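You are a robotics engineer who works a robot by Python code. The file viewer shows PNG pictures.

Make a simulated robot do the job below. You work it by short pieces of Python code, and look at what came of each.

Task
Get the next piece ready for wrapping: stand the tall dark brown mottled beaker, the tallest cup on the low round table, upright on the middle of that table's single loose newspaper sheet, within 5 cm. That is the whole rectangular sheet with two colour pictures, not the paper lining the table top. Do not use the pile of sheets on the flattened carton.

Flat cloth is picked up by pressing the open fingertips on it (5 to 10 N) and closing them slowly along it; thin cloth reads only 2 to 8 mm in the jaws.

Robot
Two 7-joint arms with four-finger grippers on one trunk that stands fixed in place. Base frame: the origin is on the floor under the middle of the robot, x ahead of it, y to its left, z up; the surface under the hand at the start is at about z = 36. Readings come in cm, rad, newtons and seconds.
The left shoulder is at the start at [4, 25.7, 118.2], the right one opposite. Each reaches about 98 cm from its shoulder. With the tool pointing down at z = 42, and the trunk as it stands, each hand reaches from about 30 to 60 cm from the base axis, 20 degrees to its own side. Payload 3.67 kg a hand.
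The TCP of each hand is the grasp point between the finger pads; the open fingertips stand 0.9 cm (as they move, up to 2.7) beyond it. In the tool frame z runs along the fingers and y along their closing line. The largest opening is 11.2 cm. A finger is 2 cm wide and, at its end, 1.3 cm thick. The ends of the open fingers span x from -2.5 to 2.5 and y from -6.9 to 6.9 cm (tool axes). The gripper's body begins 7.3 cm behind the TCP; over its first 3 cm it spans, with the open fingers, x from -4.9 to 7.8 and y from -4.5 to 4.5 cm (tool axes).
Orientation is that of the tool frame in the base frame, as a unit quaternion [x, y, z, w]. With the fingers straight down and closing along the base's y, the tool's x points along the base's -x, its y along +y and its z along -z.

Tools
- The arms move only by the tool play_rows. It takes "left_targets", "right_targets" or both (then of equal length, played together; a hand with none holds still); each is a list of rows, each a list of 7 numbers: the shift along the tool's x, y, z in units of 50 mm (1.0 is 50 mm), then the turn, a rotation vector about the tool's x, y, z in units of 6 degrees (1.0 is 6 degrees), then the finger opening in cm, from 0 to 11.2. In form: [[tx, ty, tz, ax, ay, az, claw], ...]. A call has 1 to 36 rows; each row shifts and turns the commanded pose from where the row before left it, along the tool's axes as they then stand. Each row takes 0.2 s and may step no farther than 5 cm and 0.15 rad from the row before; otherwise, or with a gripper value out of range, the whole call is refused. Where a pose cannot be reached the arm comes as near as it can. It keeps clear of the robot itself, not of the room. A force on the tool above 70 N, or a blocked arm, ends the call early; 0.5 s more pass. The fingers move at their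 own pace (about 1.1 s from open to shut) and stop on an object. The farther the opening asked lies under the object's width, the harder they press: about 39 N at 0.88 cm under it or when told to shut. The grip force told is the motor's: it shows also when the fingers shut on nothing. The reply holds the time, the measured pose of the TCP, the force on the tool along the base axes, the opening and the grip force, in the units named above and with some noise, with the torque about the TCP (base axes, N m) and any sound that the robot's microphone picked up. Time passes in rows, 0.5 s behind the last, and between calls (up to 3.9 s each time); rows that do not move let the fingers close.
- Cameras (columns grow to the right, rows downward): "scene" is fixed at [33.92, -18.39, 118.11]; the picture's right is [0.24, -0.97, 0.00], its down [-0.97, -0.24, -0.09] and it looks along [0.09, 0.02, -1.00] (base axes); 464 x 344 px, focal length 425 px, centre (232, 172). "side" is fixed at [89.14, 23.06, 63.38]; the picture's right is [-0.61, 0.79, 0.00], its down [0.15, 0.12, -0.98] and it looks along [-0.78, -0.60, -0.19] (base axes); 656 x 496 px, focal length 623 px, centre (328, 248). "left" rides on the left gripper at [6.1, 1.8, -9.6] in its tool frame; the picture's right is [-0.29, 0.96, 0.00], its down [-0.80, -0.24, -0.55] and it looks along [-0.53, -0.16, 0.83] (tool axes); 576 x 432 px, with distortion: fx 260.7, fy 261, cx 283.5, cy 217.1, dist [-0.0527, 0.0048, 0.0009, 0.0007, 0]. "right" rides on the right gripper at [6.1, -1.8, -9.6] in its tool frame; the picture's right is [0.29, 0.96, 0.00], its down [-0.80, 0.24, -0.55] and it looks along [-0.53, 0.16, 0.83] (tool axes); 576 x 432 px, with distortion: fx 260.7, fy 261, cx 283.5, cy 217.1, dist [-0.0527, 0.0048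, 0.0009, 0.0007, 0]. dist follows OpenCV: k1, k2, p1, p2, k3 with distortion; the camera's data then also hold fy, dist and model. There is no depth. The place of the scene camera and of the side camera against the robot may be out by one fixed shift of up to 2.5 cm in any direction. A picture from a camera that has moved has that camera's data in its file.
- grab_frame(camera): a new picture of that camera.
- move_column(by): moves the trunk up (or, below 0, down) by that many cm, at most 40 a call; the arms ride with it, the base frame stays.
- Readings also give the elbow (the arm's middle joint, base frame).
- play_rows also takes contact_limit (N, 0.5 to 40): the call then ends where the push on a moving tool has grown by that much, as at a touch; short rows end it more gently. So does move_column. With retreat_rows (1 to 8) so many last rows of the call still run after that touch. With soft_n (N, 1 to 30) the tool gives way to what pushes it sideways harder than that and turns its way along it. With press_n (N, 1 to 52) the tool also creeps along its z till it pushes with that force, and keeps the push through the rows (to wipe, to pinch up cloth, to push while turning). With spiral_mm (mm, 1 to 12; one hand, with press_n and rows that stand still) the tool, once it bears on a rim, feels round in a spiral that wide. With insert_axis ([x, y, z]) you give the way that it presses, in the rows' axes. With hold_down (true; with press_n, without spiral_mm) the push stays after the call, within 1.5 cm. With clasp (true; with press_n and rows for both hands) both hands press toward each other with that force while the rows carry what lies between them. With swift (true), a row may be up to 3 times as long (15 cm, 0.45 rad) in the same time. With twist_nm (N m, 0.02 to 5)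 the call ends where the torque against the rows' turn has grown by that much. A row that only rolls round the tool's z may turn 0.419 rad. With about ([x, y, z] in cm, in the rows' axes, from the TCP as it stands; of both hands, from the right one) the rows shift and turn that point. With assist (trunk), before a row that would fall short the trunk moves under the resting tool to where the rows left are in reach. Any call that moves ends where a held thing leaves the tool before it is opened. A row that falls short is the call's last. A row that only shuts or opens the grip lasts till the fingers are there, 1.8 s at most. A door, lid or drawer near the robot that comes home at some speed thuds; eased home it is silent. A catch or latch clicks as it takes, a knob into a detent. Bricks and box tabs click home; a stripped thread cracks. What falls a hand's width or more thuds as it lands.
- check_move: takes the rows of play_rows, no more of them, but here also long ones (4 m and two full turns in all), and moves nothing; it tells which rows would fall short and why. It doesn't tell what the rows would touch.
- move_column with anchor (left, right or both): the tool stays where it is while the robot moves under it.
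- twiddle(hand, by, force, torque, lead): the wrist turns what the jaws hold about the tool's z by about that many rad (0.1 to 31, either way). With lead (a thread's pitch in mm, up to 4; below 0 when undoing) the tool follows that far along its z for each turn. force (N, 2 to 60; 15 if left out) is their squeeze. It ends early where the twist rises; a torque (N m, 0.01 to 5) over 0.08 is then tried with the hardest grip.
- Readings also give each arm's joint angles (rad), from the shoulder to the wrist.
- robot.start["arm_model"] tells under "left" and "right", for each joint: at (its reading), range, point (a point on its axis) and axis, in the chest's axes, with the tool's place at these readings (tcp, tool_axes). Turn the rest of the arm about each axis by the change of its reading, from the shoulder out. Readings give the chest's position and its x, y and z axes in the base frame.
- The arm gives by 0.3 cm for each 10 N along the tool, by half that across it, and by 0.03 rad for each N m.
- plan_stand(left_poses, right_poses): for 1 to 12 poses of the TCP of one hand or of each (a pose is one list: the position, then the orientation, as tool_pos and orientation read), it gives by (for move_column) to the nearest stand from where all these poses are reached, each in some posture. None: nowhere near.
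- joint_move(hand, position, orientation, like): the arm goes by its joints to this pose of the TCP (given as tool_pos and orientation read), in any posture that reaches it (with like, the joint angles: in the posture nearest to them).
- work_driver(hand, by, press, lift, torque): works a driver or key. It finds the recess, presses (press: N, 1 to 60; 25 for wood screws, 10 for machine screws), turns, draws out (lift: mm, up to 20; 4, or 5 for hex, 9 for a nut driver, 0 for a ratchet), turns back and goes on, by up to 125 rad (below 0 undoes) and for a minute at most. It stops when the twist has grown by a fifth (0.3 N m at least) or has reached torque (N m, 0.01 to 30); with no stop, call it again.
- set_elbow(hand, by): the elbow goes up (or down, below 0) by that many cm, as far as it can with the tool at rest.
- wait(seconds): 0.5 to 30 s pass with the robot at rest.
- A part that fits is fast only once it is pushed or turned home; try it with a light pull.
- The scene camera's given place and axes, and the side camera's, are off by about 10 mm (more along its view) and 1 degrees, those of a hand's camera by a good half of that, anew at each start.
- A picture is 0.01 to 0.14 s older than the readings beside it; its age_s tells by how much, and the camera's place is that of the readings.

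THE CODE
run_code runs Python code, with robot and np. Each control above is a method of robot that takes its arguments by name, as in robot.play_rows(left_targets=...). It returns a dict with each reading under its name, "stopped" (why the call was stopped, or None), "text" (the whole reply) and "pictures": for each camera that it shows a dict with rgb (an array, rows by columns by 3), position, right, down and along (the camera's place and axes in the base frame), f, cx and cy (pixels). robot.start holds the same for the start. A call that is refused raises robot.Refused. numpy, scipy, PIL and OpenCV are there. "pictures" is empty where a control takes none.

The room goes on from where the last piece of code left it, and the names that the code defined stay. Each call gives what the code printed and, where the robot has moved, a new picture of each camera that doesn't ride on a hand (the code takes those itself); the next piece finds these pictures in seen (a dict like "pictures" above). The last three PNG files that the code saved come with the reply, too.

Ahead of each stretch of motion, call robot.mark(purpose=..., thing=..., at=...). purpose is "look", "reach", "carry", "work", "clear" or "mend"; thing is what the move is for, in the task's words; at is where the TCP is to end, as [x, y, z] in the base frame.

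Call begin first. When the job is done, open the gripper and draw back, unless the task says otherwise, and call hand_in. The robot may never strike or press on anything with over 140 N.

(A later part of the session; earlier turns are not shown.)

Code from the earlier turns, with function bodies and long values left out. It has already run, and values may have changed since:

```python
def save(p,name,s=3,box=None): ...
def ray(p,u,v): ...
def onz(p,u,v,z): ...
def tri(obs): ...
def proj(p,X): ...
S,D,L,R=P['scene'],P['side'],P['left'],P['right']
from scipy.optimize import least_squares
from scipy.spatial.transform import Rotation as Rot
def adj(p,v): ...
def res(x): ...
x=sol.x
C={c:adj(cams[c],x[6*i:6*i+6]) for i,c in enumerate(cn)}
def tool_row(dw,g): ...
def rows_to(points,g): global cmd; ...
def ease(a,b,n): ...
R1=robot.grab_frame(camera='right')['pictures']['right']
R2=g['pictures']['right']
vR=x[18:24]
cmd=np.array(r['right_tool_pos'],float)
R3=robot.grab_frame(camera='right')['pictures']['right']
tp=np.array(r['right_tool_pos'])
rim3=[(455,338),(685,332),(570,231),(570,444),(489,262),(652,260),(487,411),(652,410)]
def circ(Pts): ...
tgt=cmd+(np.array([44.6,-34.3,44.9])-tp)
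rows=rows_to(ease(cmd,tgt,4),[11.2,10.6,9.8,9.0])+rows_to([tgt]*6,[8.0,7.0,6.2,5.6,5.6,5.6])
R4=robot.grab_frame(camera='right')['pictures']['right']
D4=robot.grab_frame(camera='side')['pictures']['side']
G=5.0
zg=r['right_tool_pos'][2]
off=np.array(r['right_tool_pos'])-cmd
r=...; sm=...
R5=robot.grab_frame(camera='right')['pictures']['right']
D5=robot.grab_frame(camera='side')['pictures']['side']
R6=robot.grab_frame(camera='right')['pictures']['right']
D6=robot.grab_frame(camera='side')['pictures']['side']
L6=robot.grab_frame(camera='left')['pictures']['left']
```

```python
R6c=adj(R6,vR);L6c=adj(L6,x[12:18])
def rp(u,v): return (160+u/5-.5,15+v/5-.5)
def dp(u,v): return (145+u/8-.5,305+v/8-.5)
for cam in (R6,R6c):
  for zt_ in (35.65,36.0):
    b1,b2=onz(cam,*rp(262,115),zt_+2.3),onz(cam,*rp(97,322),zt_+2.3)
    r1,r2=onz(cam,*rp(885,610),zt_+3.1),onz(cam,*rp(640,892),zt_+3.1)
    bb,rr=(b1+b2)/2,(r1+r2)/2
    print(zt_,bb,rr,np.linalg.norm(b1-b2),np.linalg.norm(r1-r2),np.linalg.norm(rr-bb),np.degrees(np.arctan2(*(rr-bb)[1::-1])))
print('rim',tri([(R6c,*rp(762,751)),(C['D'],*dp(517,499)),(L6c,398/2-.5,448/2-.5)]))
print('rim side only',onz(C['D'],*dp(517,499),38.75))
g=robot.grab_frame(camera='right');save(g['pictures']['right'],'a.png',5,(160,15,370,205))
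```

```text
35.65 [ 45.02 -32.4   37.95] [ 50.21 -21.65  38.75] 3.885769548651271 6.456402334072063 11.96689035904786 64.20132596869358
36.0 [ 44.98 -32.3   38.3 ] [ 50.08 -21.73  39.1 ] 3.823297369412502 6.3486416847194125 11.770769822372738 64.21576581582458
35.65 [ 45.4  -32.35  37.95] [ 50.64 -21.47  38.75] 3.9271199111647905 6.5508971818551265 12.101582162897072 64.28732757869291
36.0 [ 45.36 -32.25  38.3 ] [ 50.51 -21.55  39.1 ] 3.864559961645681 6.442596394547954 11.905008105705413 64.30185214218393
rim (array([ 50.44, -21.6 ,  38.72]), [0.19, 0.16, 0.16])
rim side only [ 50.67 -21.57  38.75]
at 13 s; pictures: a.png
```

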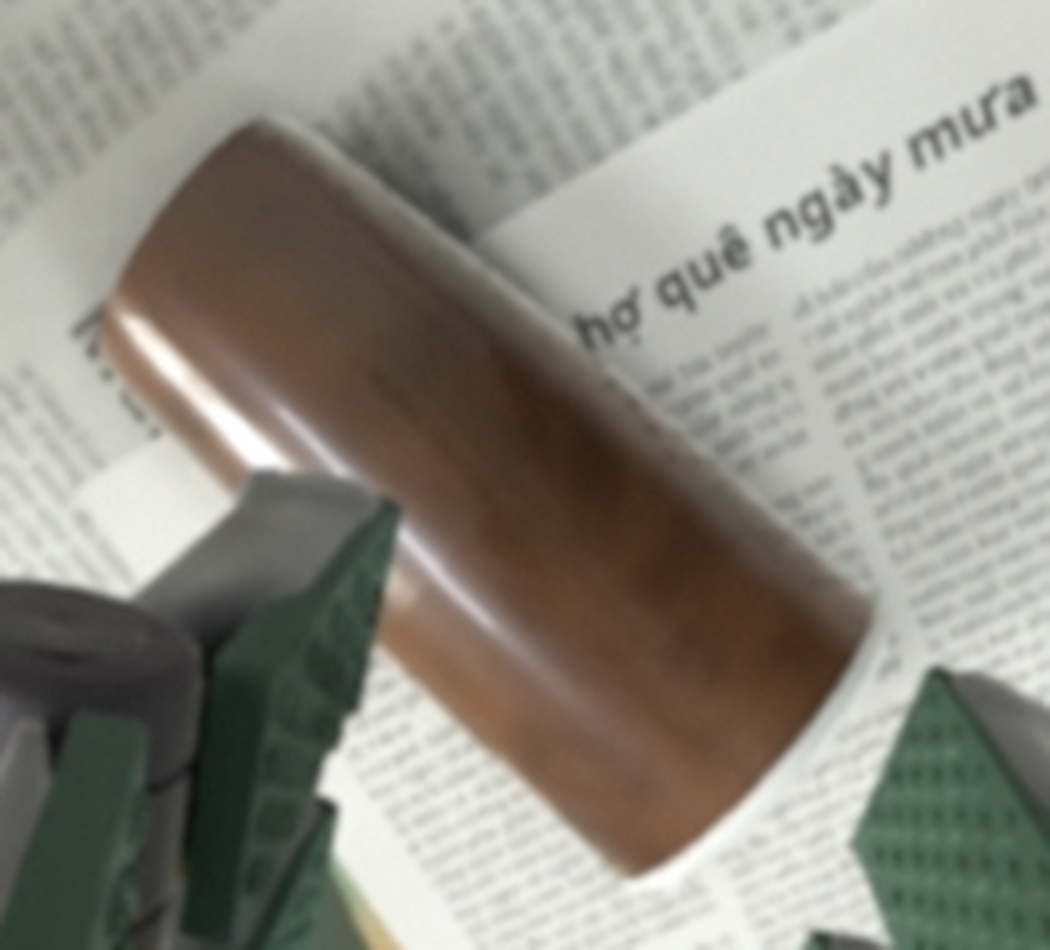

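```python
from scipy.spatial.transform import Slerp
Z=np.array([0,0,1.])
cp=np.array(r['right_tool_pos'],float);cR=Rot.from_quat(r['right_orientation'])
def mkrows(poses,g,p0,R0):
    rows=[];gs=np.broadcast_to(g,(len(poses),))
    for (p_,R_),gg in zip(poses,gs):
        d=R0.inv().apply(np.array(p_)-p0)/5;w=np.degrees((R0.inv()*R_).as_rotvec())/6
        rows.append([*map(float,d),*map(float,w),float(gg)]);p0=np.array(p_,float);R0=R_
    return rows
def frame(az,lean,sgn):
    # lean: deg by which tool z leans from straight down toward the azimuth az
    a=np.array([np.cos(np.radians(az)),np.sin(np.radians(az)),0]);l=np.radians(lean)
    z=-np.cos(l)*Z+np.sin(l)*a;xx=sgn*(np.cos(l)*a+np.sin(l)*Z)
    return Rot.from_matrix(np.c_[xx,np.cross(z,xx),z])
print('left down',robot.check_move(left_targets=[[0,0,2,0,0,0,11.2]])['text'])
print('left up',robot.check_move(left_targets=[[0,0,-2,0,0,0,11.2]])['text'])
az=64.3;a=np.array([np.cos(np.radians(az)),np.sin(np.radians(az)),0])
gp=np.array([45.2,-32.3,0])+6.3*a;gp[2]=39.25
for sgn in (1,-1):
  for al in (15,20,25,30):
    for azf in (20,40):
      Rg=frame(az,-al,sgn);Rf=frame(azf,86-al,sgn)
      poses=[(gp-9*Rg.apply(Z),Rg),(gp,Rg),(gp+7*Z,Rg),([52,-17,47],frame((az+azf)/2,43-al,sgn)),([54.5,-9,45],Rf),([54.5,-9,41.5],Rf)]
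      print(sgn,al,azf,robot.check_move(right_targets=mkrows(poses,8,cp,cR))['text'])
```

```text
left down every row is in reach
left up every row is in reach
1 15 20 every row is in reach
1 15 40 right hand would fall short: row 6 (row 6: the arm is stretched; short by 1.4 cm and 0.0 rad; the last pose is in reach with the trunk moved by -10.0 cm; with assist the robot looks for a place from which the rows are in reach)
1 20 20 every row is in reach
1 20 40 every row is in reach
1 25 20 every row is in reach
1 25 40 every row is in reach
1 30 20 right hand would fall short: row 2 (row 2: the arm is stretched; short by 2.7 cm and 0.0 rad; another posture of the arm reaches the last pose; with assist the robot looks for a place from which the rows are in reach)
1 30 40 right hand would fall short: row 2 (row 2: the arm is stretched; short by 2.7 cm and 0.0 rad; another posture of the arm reaches the last pose; with assist the robot looks for a place from which the rows are in reach)
-1 15 20 every row is in reach
-1 15 40 right hand would fall short: row 6 (row 6: the arm is stretched; short by 1.3 cm and 0.0 rad; the last pose is in reach with the trunk moved by -10.0 cm; with assist the robot looks for a place from which the rows are in reach)
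-1 20 20 every row is in reach
-1 20 40 every row is in reach
-1 25 20 every row is in reach
-1 25 40 every row is in reach
-1 30 20 right hand would fall short: row 2 (row 2: the arm is stretched; short by 2.7 cm and 0.0 rad; another posture of the arm reaches the last pose; with assist the robot looks for a place from which the rows are in reach)
-1 30 40 right hand would fall short: row 2 (row 2: the arm is stretched; short by 2.7 cm and 0.0 rad; another posture of the arm reaches the last pose; with assist the robot looks for a place from which the rows are in reach)
at 13 s; pictures: scene, side
```

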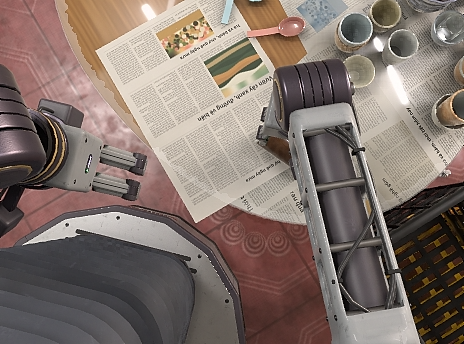

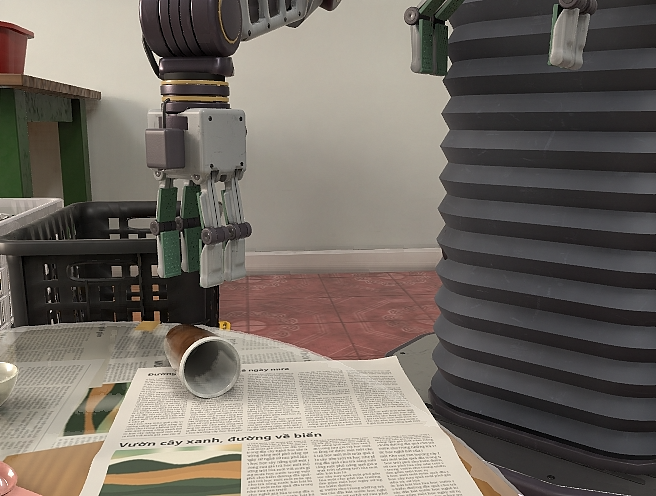

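```python
M=robot.start['arm_model']['right'];ch=np.array(r['chest position']);CA=np.array(r['chest axes']).T
def fk(qv,full=False):
    T=np.eye(4);P_=[]
    for i in range(7):
        pt=np.array(M['point'][i]);P_.append(ch+CA@(T[:3,:3]@pt+T[:3,3]))
        Ri=Rot.from_rotvec(np.array(M['axis'][i])*(qv[i]-M['at'][i])).as_matrix()
        Ti=np.eye(4);Ti[:3,:3]=Ri;Ti[:3,3]=pt-Ri@pt;T=T@Ti
    p_=ch+CA@(T[:3,:3]@M['tcp']+T[:3,3]);R_=Rot.from_matrix(CA@T[:3,:3]@np.array(M['tool_axes']).T)
    return (p_,R_,P_) if full else (p_,R_)
q0=np.array(r['right_joint angles']);print(fk(q0)[0],fk(q0)[1].as_quat())
lo,hi=np.array(M['range']).T
def ik(p_,R_,qs):
    def f(qv):
        a_,b_=fk(qv);return np.r_[a_-p_,30*(b_*R_.inv()).as_rotvec(),0.15*(qv-qs)]
    s=least_squares(f,np.clip(qs,lo+1e-4,hi-1e-4),bounds=(lo,hi));return s.x,np.linalg.norm(s.fun[:6])
al=22;azf=20
for sgn in (1,-1):
    Rg=frame(az,-al,sgn);Rf=frame(azf,86-al,sgn)
    key=[(cp,cR),(gp-7*Rg.apply(Z),Rg),(gp,Rg),(gp+7*Z,Rg),(np.array([54.5,-9,46]),Rf),(np.array([54.5,-9,41.8]),Rf)]
    qq=q0.copy();print('sgn',sgn)
    for (p1,Ra),(p2,Rb),n in zip(key[:-1],key[1:],[6,2,2,10,2]):
        sl=Slerp([0,1],Rot.concatenate([Ra,Rb]))
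        for k in np.arange(1,n+1)/n:
            qq,e=ik(p1+(p2-p1)*k,sl(k),qq);pp_=fk(qq,True)[2]
            print(qq,round(e,2),'elbow',pp_[3],'wrist',pp_[5])
        print()
```

```text
[ 48.37 -24.35  50.32] [-0.  1. -0. -0.]
sgn 1
[ 0.17  0.33 -0.51  1.29  0.31 -1.31  0.73] 0.0 elbow [ 12.66 -35.54  84.79] wrist [ 48.18 -22.76  71.29]
[ 0.16  0.26 -0.47  1.26  0.17 -1.33  1.06] 0.0 elbow [ 12.48 -33.23  84.12] wrist [ 48.15 -21.1   70.41]
[ 0.17  0.19 -0.42  1.19  0.03 -1.35  1.38] 0.0 elbow [ 12.93 -30.74  83.75] wrist [ 48.65 -19.52  69.44]
[ 0.2   0.11 -0.38  1.1  -0.08 -1.38  1.7 ] 0.0 elbow [ 14.04 -28.3   83.77] wrist [ 49.66 -18.18  68.4 ]
[ 0.25  0.05 -0.32  0.99 -0.16 -1.4   2.01] 0.0 elbow [ 15.78 -26.1   84.21] wrist [ 51.04 -17.23  67.33]
[ 0.32 -0.01 -0.26  0.85 -0.22 -1.41  2.33] 0.0 elbow [ 18.09 -24.3   85.13] wrist [ 52.67 -16.79  66.28]

[ 0.37 -0.01 -0.26  0.68 -0.22 -1.3   2.34] 0.0 elbow [ 19.77 -24.19  85.91] wrist [ 52.1  -17.98  63.04]
[ 0.49 -0.03 -0.26  0.38 -0.22 -1.12  2.38] 0.0 elbow [ 23.41 -23.48  88.04] wrist [ 51.53 -19.16  59.79]

[ 0.33  0.01 -0.25  0.75 -0.21 -1.32  2.32] 0.0 elbow [ 18.56 -25.03  85.32] wrist [ 51.53 -19.16  63.29]
[ 0.26  0.03 -0.25  0.95 -0.21 -1.44  2.29] 0.0 elbow [ 16.11 -25.85  84.33] wrist [ 51.53 -19.16  66.79]

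[ 0.19  0.03 -0.2   1.06 -0.15 -1.36  2.32] 0.0 elbow [ 13.89 -25.8   83.6 ] wrist [ 50.19 -19.72  67.71]
[ 0.13  0.02 -0.16  1.15 -0.1  -1.26  2.35] 0.0 elbow [ 11.78 -25.52  83.06] wrist [ 48.62 -20.23  68.15]
[ 0.07 -0.   -0.12  1.21 -0.04 -1.15  2.37] 0.0 elbow [  9.81 -25.06  82.68] wrist [ 46.89 -20.62  68.11]
[ 0.02 -0.02 -0.09  1.25  0.02 -1.02  2.39] 0.0 elbow [  8.01 -24.46  82.45] wrist [ 45.06 -20.82  67.57]
[-0.02 -0.04 -0.06  1.27  0.09 -0.87  2.39] 0.0 elbow [  6.47 -23.8   82.34] wrist [ 43.2  -20.8   66.56]
[-0.06 -0.06 -0.05  1.26  0.19 -0.71  2.37] 0.0 elbow [  5.28 -23.25  82.31] wrist [ 41.38 -20.5   65.1 ]
[-0.08 -0.06 -0.06  1.23  0.33 -0.53  2.33] 0.0 elbow [  4.56 -23.17  82.29] wrist [ 39.67 -19.87  63.22]
[-0.08 -0.02 -0.15  1.17  0.55 -0.33  2.29] 0.0 elbow [  4.57 -24.38  82.24] wrist [ 38.13 -18.9   60.99]
[-0.02  0.11 -0.4   1.07  0.75 -0.05  2.42] 0.0 elbow [  6.43 -28.09  82.39] wrist [ 36.82 -17.55  58.47]
[ 0.08  0.15 -0.62  0.93  0.75  0.24  2.68] 0.0 elbow [  9.31 -28.96  82.78] wrist [ 35.79 -15.82  55.7 ]

[ 0.15  0.14 -0.71  0.78  0.73  0.32  2.77] 0.0 elbow [ 11.67 -28.17  83.15] wrist [ 35.79 -15.82  53.6 ]
[ 0.23  0.09 -0.8   0.58  0.69  0.42  2.9 ] 0.0 elbow [ 14.42 -26.28  83.77] wrist [ 35.79 -15.82  51.51]

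sgn -1
[ 0.26  0.39 -0.62  1.23  0.47 -1.34  0.24] 0.0 elbow [ 15.28 -36.97  86.08] wrist [ 49.98 -23.37  71.3 ]
[ 0.32  0.37 -0.69  1.15  0.47 -1.36  0.08] 0.0 elbow [ 17.05 -36.24  86.5 ] wrist [ 51.01 -22.26  70.45]
[ 0.38  0.35 -0.76  1.08  0.47 -1.38 -0.08] 0.0 elbow [ 18.67 -35.31  86.91] wrist [ 51.83 -20.99  69.51]
[ 0.42  0.32 -0.82  1.    0.45 -1.39 -0.23] 0.0 elbow [ 20.13 -34.21  87.31] wrist [ 52.38 -19.62  68.49]
[ 0.47  0.28 -0.89  0.92  0.44 -1.39 -0.38] 0.0 elbow [ 21.39 -32.98  87.67] wrist [ 52.66 -18.2   67.41]
[ 0.5   0.25 -0.96  0.85  0.42 -1.39 -0.53] 0.0 elbow [ 22.43 -31.65  87.99] wrist [ 52.67 -16.78  66.28]

[ 0.52  0.19 -0.96  0.68  0.41 -1.27 -0.57] 0.0 elbow [ 23.02 -29.69  88.02] wrist [ 52.1  -17.96  63.03]
[ 0.57  0.08 -0.96  0.38  0.42 -1.11 -0.63] 0.0 elbow [ 24.73 -25.7   88.88] wrist [ 51.53 -19.15  59.79]

[ 0.49  0.24 -0.96  0.75  0.42 -1.29 -0.56] 0.0 elbow [ 22.19 -31.27  87.77] wrist [ 51.53 -19.14  63.29]
[ 0.46  0.33 -0.94  0.95  0.43 -1.41 -0.53] 0.0 elbow [ 20.97 -34.35  87.82] wrist [ 51.53 -19.14  66.79]

[ 0.4   0.37 -0.9   1.06  0.44 -1.31 -0.46] 0.0 elbow [ 19.18 -35.85  87.34] wrist [ 50.19 -19.71  67.71]
[ 0.35  0.4  -0.85  1.15  0.44 -1.2  -0.39] 0.0 elbow [ 17.36 -36.93  86.88] wrist [ 48.62 -20.22  68.15]
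[ 0.29  0.42 -0.81  1.21  0.43 -1.07 -0.31] 0.0 elbow [ 15.53 -37.6   86.41] wrist [ 46.89 -20.6   68.11]
[ 0.23  0.42 -0.77  1.25  0.4  -0.92 -0.24] 0.0 elbow [ 13.73 -37.84  85.89] wrist [ 45.06 -20.81  67.57]
[ 0.17  0.41 -0.73  1.27  0.36 -0.77 -0.17] 0.0 elbow [ 11.98 -37.55  85.3 ] wrist [ 43.21 -20.79  66.56]
[ 0.11  0.38 -0.68  1.26  0.3  -0.6  -0.11] 0.0 elbow [ 10.27 -36.58  84.59] wrist [ 41.39 -20.48  65.1 ]
[ 0.06  0.32 -0.62  1.23  0.22 -0.43 -0.06] 0.0 elbow [  8.62 -34.74  83.76] wrist [ 39.67 -19.86  63.23]
[ 0.01  0.23 -0.53  1.17  0.16 -0.24 -0.04] 0.0 elbow [  7.27 -32.01  82.98] wrist [ 38.13 -18.88  61.  ]
[-0.    0.14 -0.45  1.07  0.14 -0.03 -0.05] 0.0 elbow [  6.84 -28.98  82.5 ] wrist [ 36.82 -17.54  58.47]
[ 0.02  0.06 -0.41  0.93  0.15  0.19 -0.06] 0.0 elbow [  7.76 -26.22  82.42] wrist [ 35.79 -15.81  55.71]

[ 0.08  0.04 -0.43  0.78  0.15  0.28 -0.05] 0.0 elbow [  9.93 -25.4   82.7 ] wrist [ 35.79 -15.81  53.61]
[ 0.17 -0.   -0.45  0.58  0.14  0.38 -0.02] 0.0 elbow [ 12.88 -24.09  83.36] wrist [ 35.79 -15.81  51.51]
at 13 s; pictures: none, as the robot has not moved
```

```python
al=23;sgn=-1
base0=np.array([45.15,-32.2,0]);gp=base0+7.1*a;gp[2]=39.8
Rg=frame(az,-al,sgn)
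def seg(p1,Ra,p2,Rb,n):
    sl=Slerp([0,1],Rot.concatenate([Ra,Rb]));s=np.arange(1,n+1)/n;s=s*s*(3-2*s)
    return [(np.array(p1)+(np.array(p2)-np.array(p1))*k,sl(k)) for k in s]
def go(poses,g,**kw):
    global cp,cR,r
    rows=mkrows(poses,g,cp,cR)
    r=robot.play_rows(right_targets=rows,**kw)
    if r['stopped']: cp=np.array(r['right_tool_pos'],float);cR=Rot.from_quat(r['right_orientation'])
    else: cp,cR=np.array(poses[-1][0],float),poses[-1][1]
    print('\n'.join(l for l in r['text'].split('\n') if not l.startswith(('left_','chest axes','trunk'))))
pre=gp-8*Rg.apply(Z)
robot.mark(purpose='mend',thing='tall dark brown mottled beaker',at=[float(v) for v in gp])
go(seg(cp,cR,pre,Rg,13),np.minimum(10,5+np.arange(1,14)*0.8))
R7=robot.grab_frame(camera='right')['pictures']['right'];save(R7,'a.png',2)
print(pre,Rg.as_quat())
```

```text
time: 15.6
right_tool_pos: [49.51, -23.02, 47.28]
right_orientation: [-0.524, 0.828, -0.106, -0.168]
right_ft_force: [-1.0, 0.0, 0.3]
right_torque: [-0.02, -0.03, -0.02]
right_grip_width: 9.97
right_finger_force: 0.0
right_joint angles: [0.51, 0.255, -0.967, 0.909, 0.414, -1.456, -0.508]
right_elbow: [22.31, -32.04, 87.8]
right joints allow a turn about the tool's z of: [3.84, -2.618]
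chest position: [0.39, -0.02, 117.38]
[ 49.58 -22.99  47.16] [-0.52  0.83 -0.11 -0.17]
at 16 s; pictures: scene, side, a.png
```

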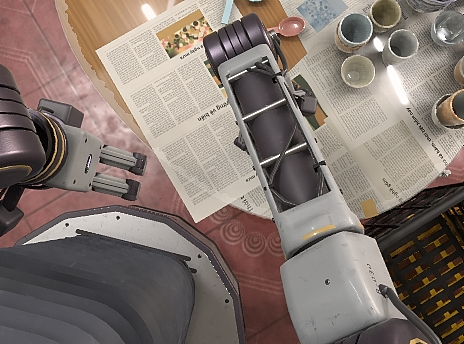

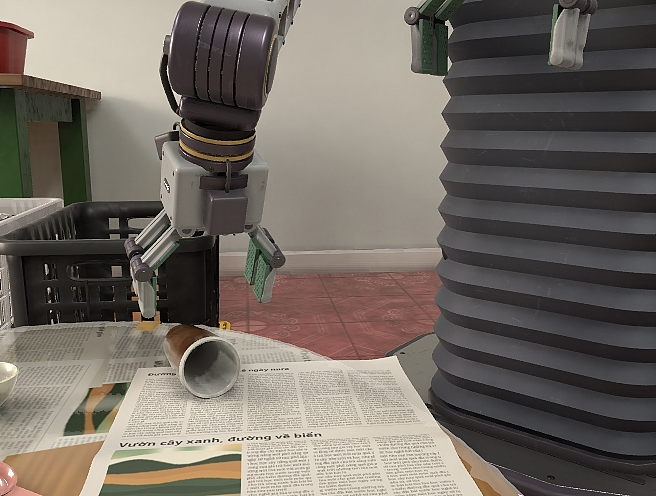

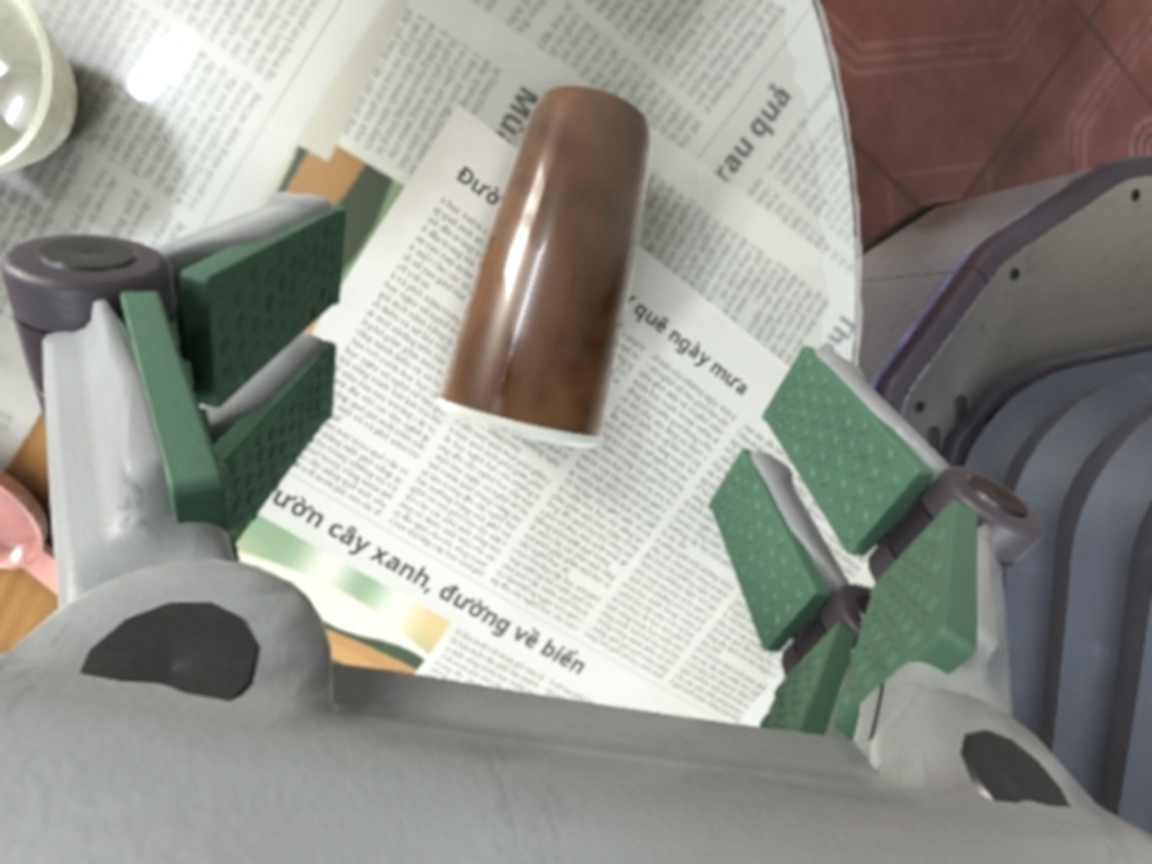

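```python
def adjc(p,v):
    B=np.c_[p['right'],p['down'],p['along']];return adj(p,np.r_[B@v[:3],B@v[3:]])
H=dict(R0=R,R1=R1,R2=R2,R3=R3,R4=R4,R7=R7)
O={'t1':dict(R0=(455,266),R1=(438,98),R2=(435,99),R3=(380,104),R4=(321,109)),
't2':dict(R0=(421,275),R1=(398,111),R3=(326,123),R4=(254,133)),
'w1':dict(R0=(571,565),R1=(578,498),R2=(578,505),R3=(581,603),R4=(582,677)),
'g':dict(R0=(589,534),R1=(598,462),R2=(599,467),R3=(605,561),R4=(612,637)),
'A':dict(R0=(918,239),R1=(1002,64),R2=(1012,64)),
'C':dict(R7=(460,105),R1=(570,318)),
'mua':dict(R0=(752,337),R1=(798,198),R3=(888,242),R4=(966,281),R7=(746,391)),
'bien':dict(R4=(1026,531),R7=(584,670)),
'p4':dict(R1=(797,423)),}
O.pop('p4')
on=list(O);tp3=tp.copy();Rt3=Rot.from_quat([-0.001,1,0.001,-0.001])
tipuv=[(302,207),(301,302),(298,349),(298,423),(838,366),(793,433),(772,469),(735,523)]
tipx=[2.52,0.56,-0.56,-2.52]*2;tipy=[-5.6]*4+[5.6]*4
def res2(y):
    v=y[:6];out=list(v[:3]/0.4)+list(v[3:]/0.01)
    for i,n in enumerate(on):
        X=np.r_[y[8+2*i:10+2*i],y[6]]
        for c,uv in O[n].items(): out+=list((proj(adjc(H[c],v),X)-(np.array(uv)/2-.5))/1.0)
    c3=adjc(R3,v)
    for uv,tx,ty in zip(tipuv,tipx,tipy): out+=list((proj(c3,tp3+Rt3.apply([tx,ty,y[7]]))-(np.array(uv)/2-.5))/2.0)
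    out.append((y[7]-0.85)/0.1)
    return np.array(out)
y0=np.r_[np.zeros(6),35.9,0.85,np.concatenate([onz(H[list(O[n])[0]],*(np.array(list(O[n].values())[0])/2),35.9)[:2] for n in on])]
s2=least_squares(res2,y0,loss='soft_l1');y=s2.x;vH=y[:6];print(s2.cost,vH*[1,1,1,57,57,57],y[6:8]);print(dict(zip(on,y[8:].reshape(-1,2))))
zt=y[6]
c7=adjc(R7,vH);c6=adjc(R6,vH)
def p2(u,v): return (u/2-.5,v/2-.5)
b1,b2=onz(c7,*p2(542,95),zt+2.3),onz(c7,*p2(648,120),zt+2.3)
r1,r2=onz(c7,*p2(441,407),zt+3.1),onz(c7,*p2(598,444),zt+3.1)
bb,rr=(b1+b2)/2,(r1+r2)/2
print(bb,rr,np.linalg.norm(b1-b2),np.linalg.norm(r1-r2),np.linalg.norm(rr-bb),np.degrees(np.arctan2(*(rr-bb)[1::-1])))
print('from R6',(onz(c6,*rp(262,115),zt+2.3)+onz(c6,*rp(97,322),zt+2.3))/2,(onz(c6,*rp(885,610),zt+3.1)+onz(c6,*rp(640,892),zt+3.1))/2)
nrm=np.array([-a[1],a[0],0]);print('rel gp',(bb-gp)@a,(bb-gp)@nrm,(rr-gp)@a,(rr-gp)@nrm)
print('upright rim',[ (z,circ(np.array([onz(adjc(R3,vH),u/2-.5,v/2-.5,z) for u,v in rim3]))) for z in (47,47.4)])
for dz in (0,-1,-2):
    print(robot.check_move(right_targets=mkrows([(gp+dz*Z,Rg)],9,cp,cR))['text'])
```

```text
33.59765659179333 [ 0.25  0.07  0.56 -1.03  0.16 -0.07] [36.12  0.81]
{'t1': array([ 41.6 , -42.72]), 't2': array([ 42.86, -44.76]), 'w1': array([ 67.97, -26.07]), 'g': array([ 63.47, -25.72]), 'A': array([ 30.19, -12.79]), 'C': array([ 50.3 , -33.37]), 'mua': array([ 40.3 , -20.43]), 'bien': array([49.72, -8.39])}
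[ 45.64 -31.87  38.42] [ 50.3  -21.42  39.22] 3.8013649325874055 5.912350973633348 11.459915127904582 65.98703796321537
from R6 [ 45.56 -31.65  38.42] [ 50.55 -21.32  39.22]
rel gp -6.585965586909717 -0.3004564039788019 4.841036792128755 0.03610171615113101
upright rim [(47, (array([ 44.64, -34.11]), np.float64(6.130714976048904))), (47.4, (array([ 44.46, -34.17]), np.float64(5.938372573043326)))]
every row is in reach
every row is in reach
right hand would fall short: row 1 (row 1: the arm is stretched; short by 1.3 cm and 0.0 rad; the last pose is in reach with the trunk moved by -10.0 cm; with assist the robot looks for a place from which the rows are in reach)
at 16 s; pictures: scene, side
```

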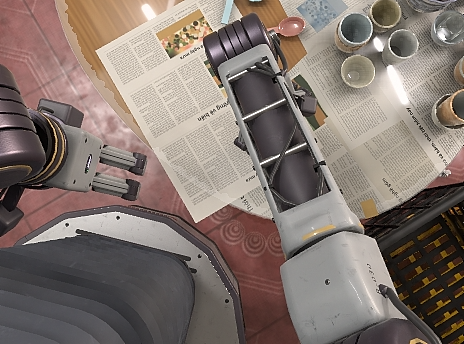

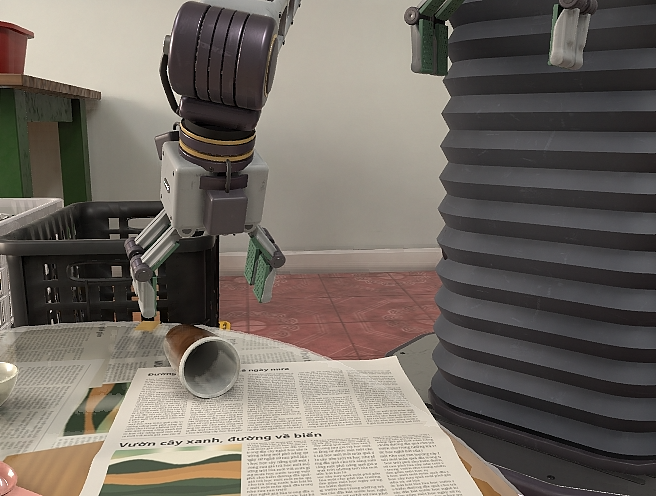

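```python
az=65.0;gp2=gp+0.3*a-0.1*nrm;gp2[2]=39.9;Rg=frame(az,-al,sgn)
robot.mark(purpose='mend',thing='tall dark brown mottled beaker',at=[float(v) for v in gp2])
G=4.0
go(seg(cp,cR,gp2,Rg,6)+[(gp2,Rg)]*7,[10,10,9.7,9.3,8.9,8.5,7.7,6.9,6.2,5.5,G,G,G])
R8=robot.grab_frame(camera='right')['pictures']['right'];save(R8,'a.png',2)
D8=robot.grab_frame(camera='side')['pictures']['side'];save(D8,'b.png',5,(110,240,300,420))
```

```text
time: 19.8
right_tool_pos: [48.37, -25.7, 39.84]
right_orientation: [-0.526, 0.827, -0.108, -0.17]
right_ft_force: [1.1, 0.2, 0.1]
right_mean force: [0.02, 0.01, -0.02]
right_torque: [-0.02, 0.0, -0.01]
right_grip_width: 5.48
right_finger_force: 38.4
right_joint angles: [0.572, 0.08, -0.969, 0.424, 0.4, -1.162, -0.606]
right_elbow: [24.58, -25.89, 88.53]
right joints allow a turn about the tool's z of: [3.665, -2.443]
chest position: [0.41, -0.01, 117.38]
at 20 s; pictures: scene, side, a.png, b.png
```

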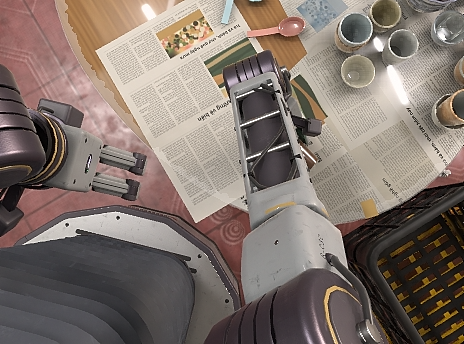

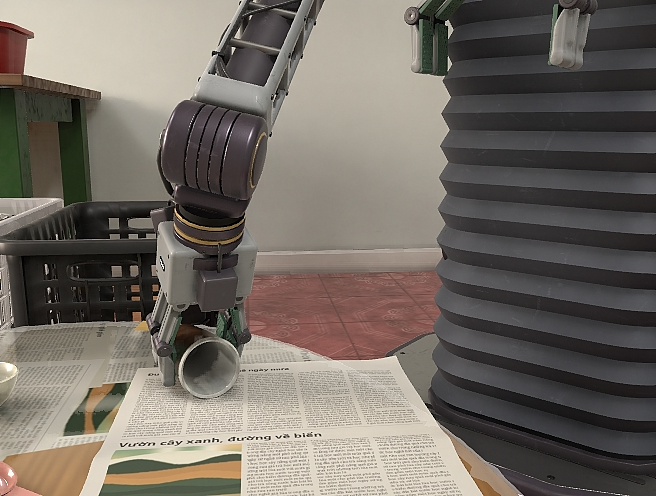

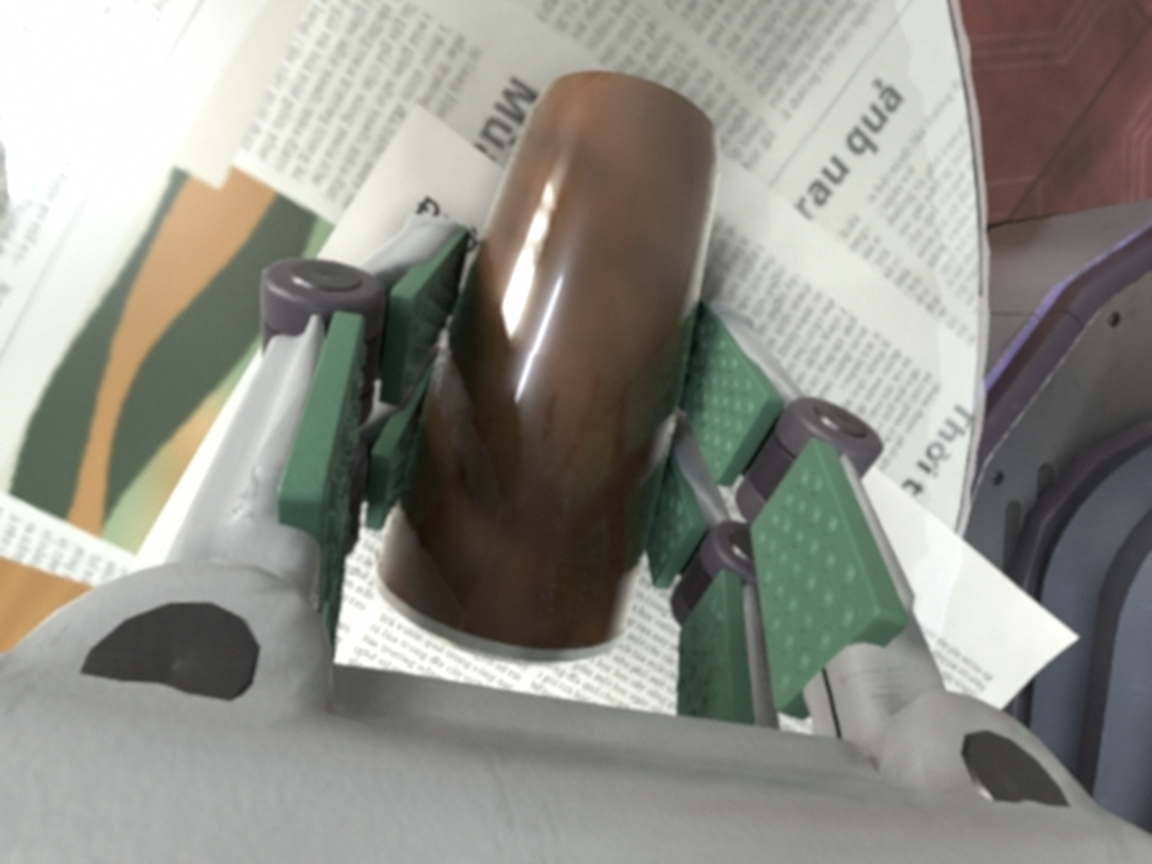

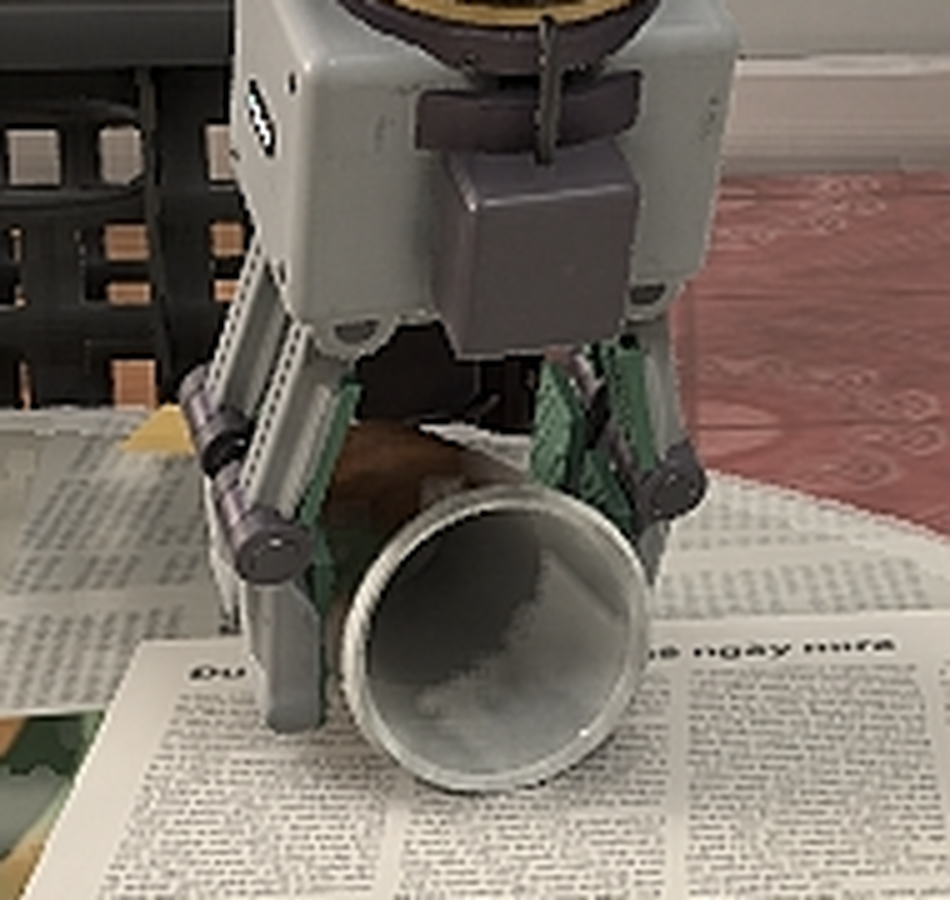

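```python
robot.mark(purpose='mend',thing='tall dark brown mottled beaker',at=[float(v) for v in gp2+3*Z])
go(seg(cp,cR,gp2+3*Z,Rg,4)+[(gp2+3*Z,Rg)]*2,G)
R9=robot.grab_frame(camera='right')['pictures']['right'];save(R9,'a.png',2)
D9=robot.grab_frame(camera='side')['pictures']['side'];save(D9,'b.png',5,(110,240,300,420))
```

```text
time: 21.1
right_tool_pos: [48.45, -25.67, 42.85]
right_orientation: [-0.526, 0.826, -0.107, -0.169]
right_ft_force: [0.0, -0.7, -0.9]
right_mean force: [-0.04, 0.08, -1.18]
right_torque: [0.01, -0.02, 0.04]
right_grip_width: 5.48
right_finger_force: 39.3
right_joint angles: [0.503, 0.216, -0.96, 0.74, 0.396, -1.318, -0.555]
right_elbow: [22.37, -30.67, 87.88]
right joints allow a turn about the tool's z of: [3.84, -2.618]
chest position: [0.4, -0.02, 117.38]
at 21 s; pictures: scene, side, a.png, b.png
```

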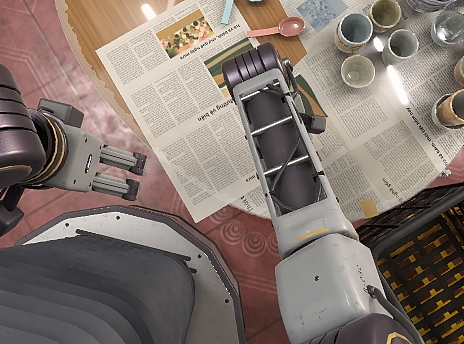

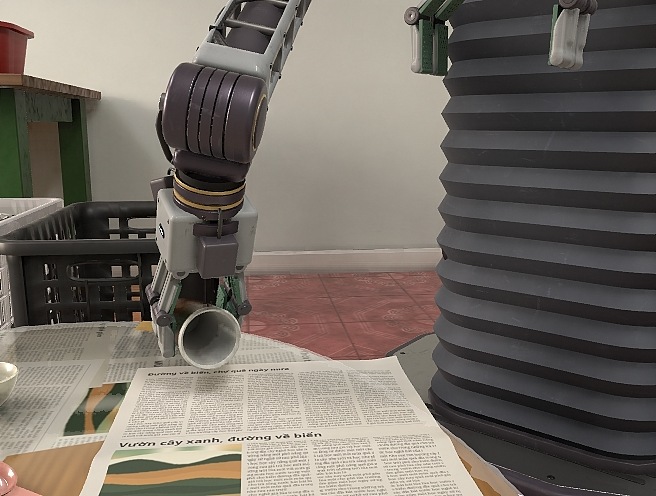

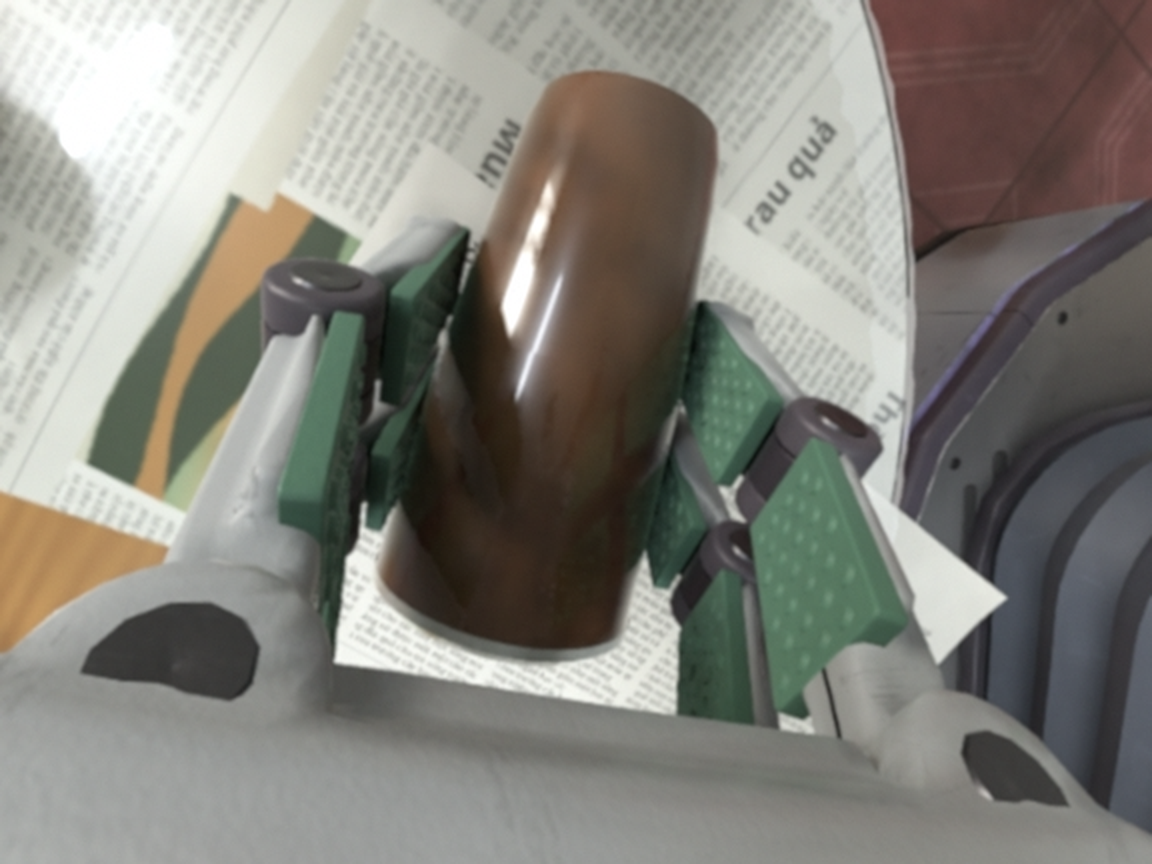

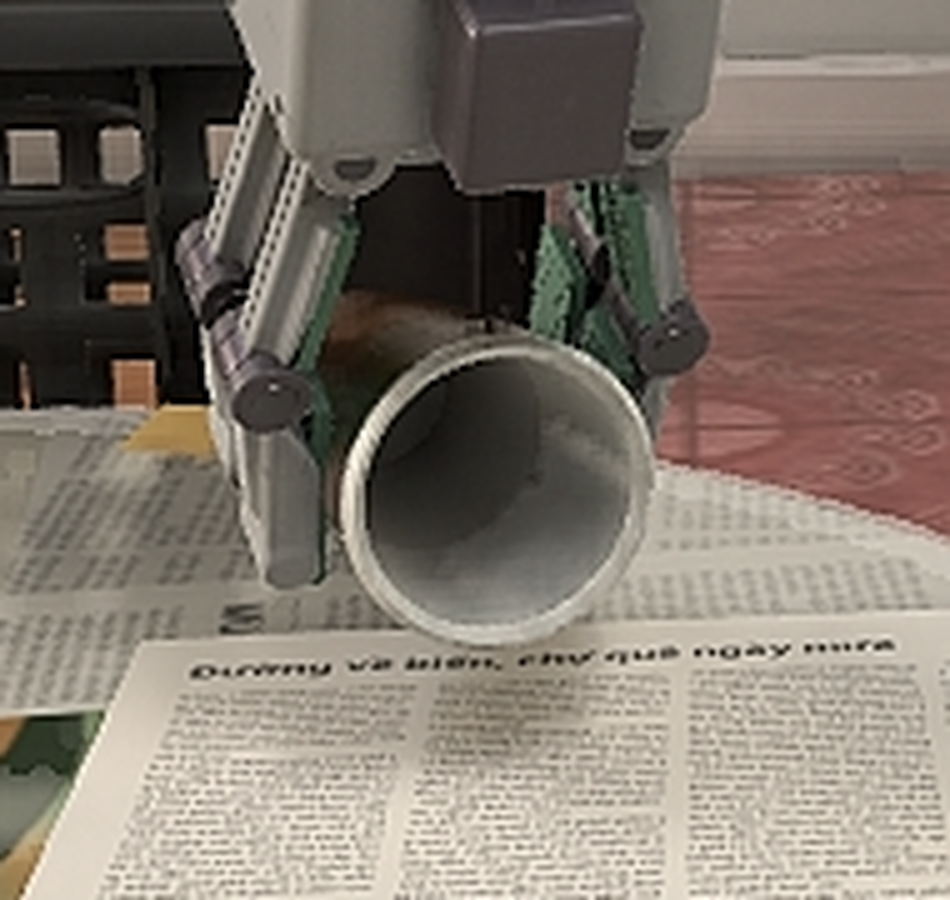

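```python
azf=24;Rf=frame(azf,86-al,sgn);df=np.array([np.cos(np.radians(azf)),np.sin(np.radians(azf)),0])
mid=np.array([54.5,-9.05,0]);pf=mid-0.9*df;pf[2]=45.0
n=22;sl=Slerp([0,1],Rot.concatenate([cR,Rf]));poses=[]
for k in np.arange(1,n+1)/n:
    p_=cp+(pf-cp)*sm(k);p_[2]=cp[2]+(46.3-cp[2])*sm(k/0.4)-(46.3-pf[2])*sm((k-0.65)/0.35)
    poses.append((p_,sl(sm(k))))
baseT=Rg.inv().apply(np.array([45.55,-31.9,36.1])-gp2)
print('lowest',min((p_+R_.apply(baseT))[2] for p_,R_ in poses))
chk=robot.check_move(right_targets=mkrows(poses+[(pf-3*Z,Rf)],G,cp,cR))['text'];print(chk)
if chk.startswith('every row'):
    robot.mark(purpose='carry',thing='tall dark brown mottled beaker',at=[float(pf[0]),float(pf[1]),43.0])
    go(poses,G)
    R10=robot.grab_frame(camera='right')['pictures']['right'];save(R10,'a.png',2)
    D10=robot.grab_frame(camera='side')['pictures']['side'];save(D10,'b.png',4,(240,240,520,496))
    L10=robot.grab_frame(camera='left')['pictures']['left'];save(L10,'c.png',2)
```

```text
lowest 37.79458660516102
every row is in reach
time: 26.4
right_tool_pos: [53.48, -9.5, 44.99]
right_orientation: [-0.18, 0.833, 0.108, 0.512]
right_ft_force: [-0.7, -0.3, -2.0]
right_torque: [0.0, -0.01, -0.01]
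right_grip_width: 5.48
right_finger_force: 38.5
right_joint angles: [0.044, 0.147, -0.545, 0.932, 0.222, 0.201, -0.037]
right_elbow: [8.33, -29.06, 82.49]
right joints allow a turn about the tool's z of: [3.665, -2.618]
chest position: [0.32, -0.02, 117.17]
at 26 s; pictures: scene, side, a.png, b.png, c.png
```

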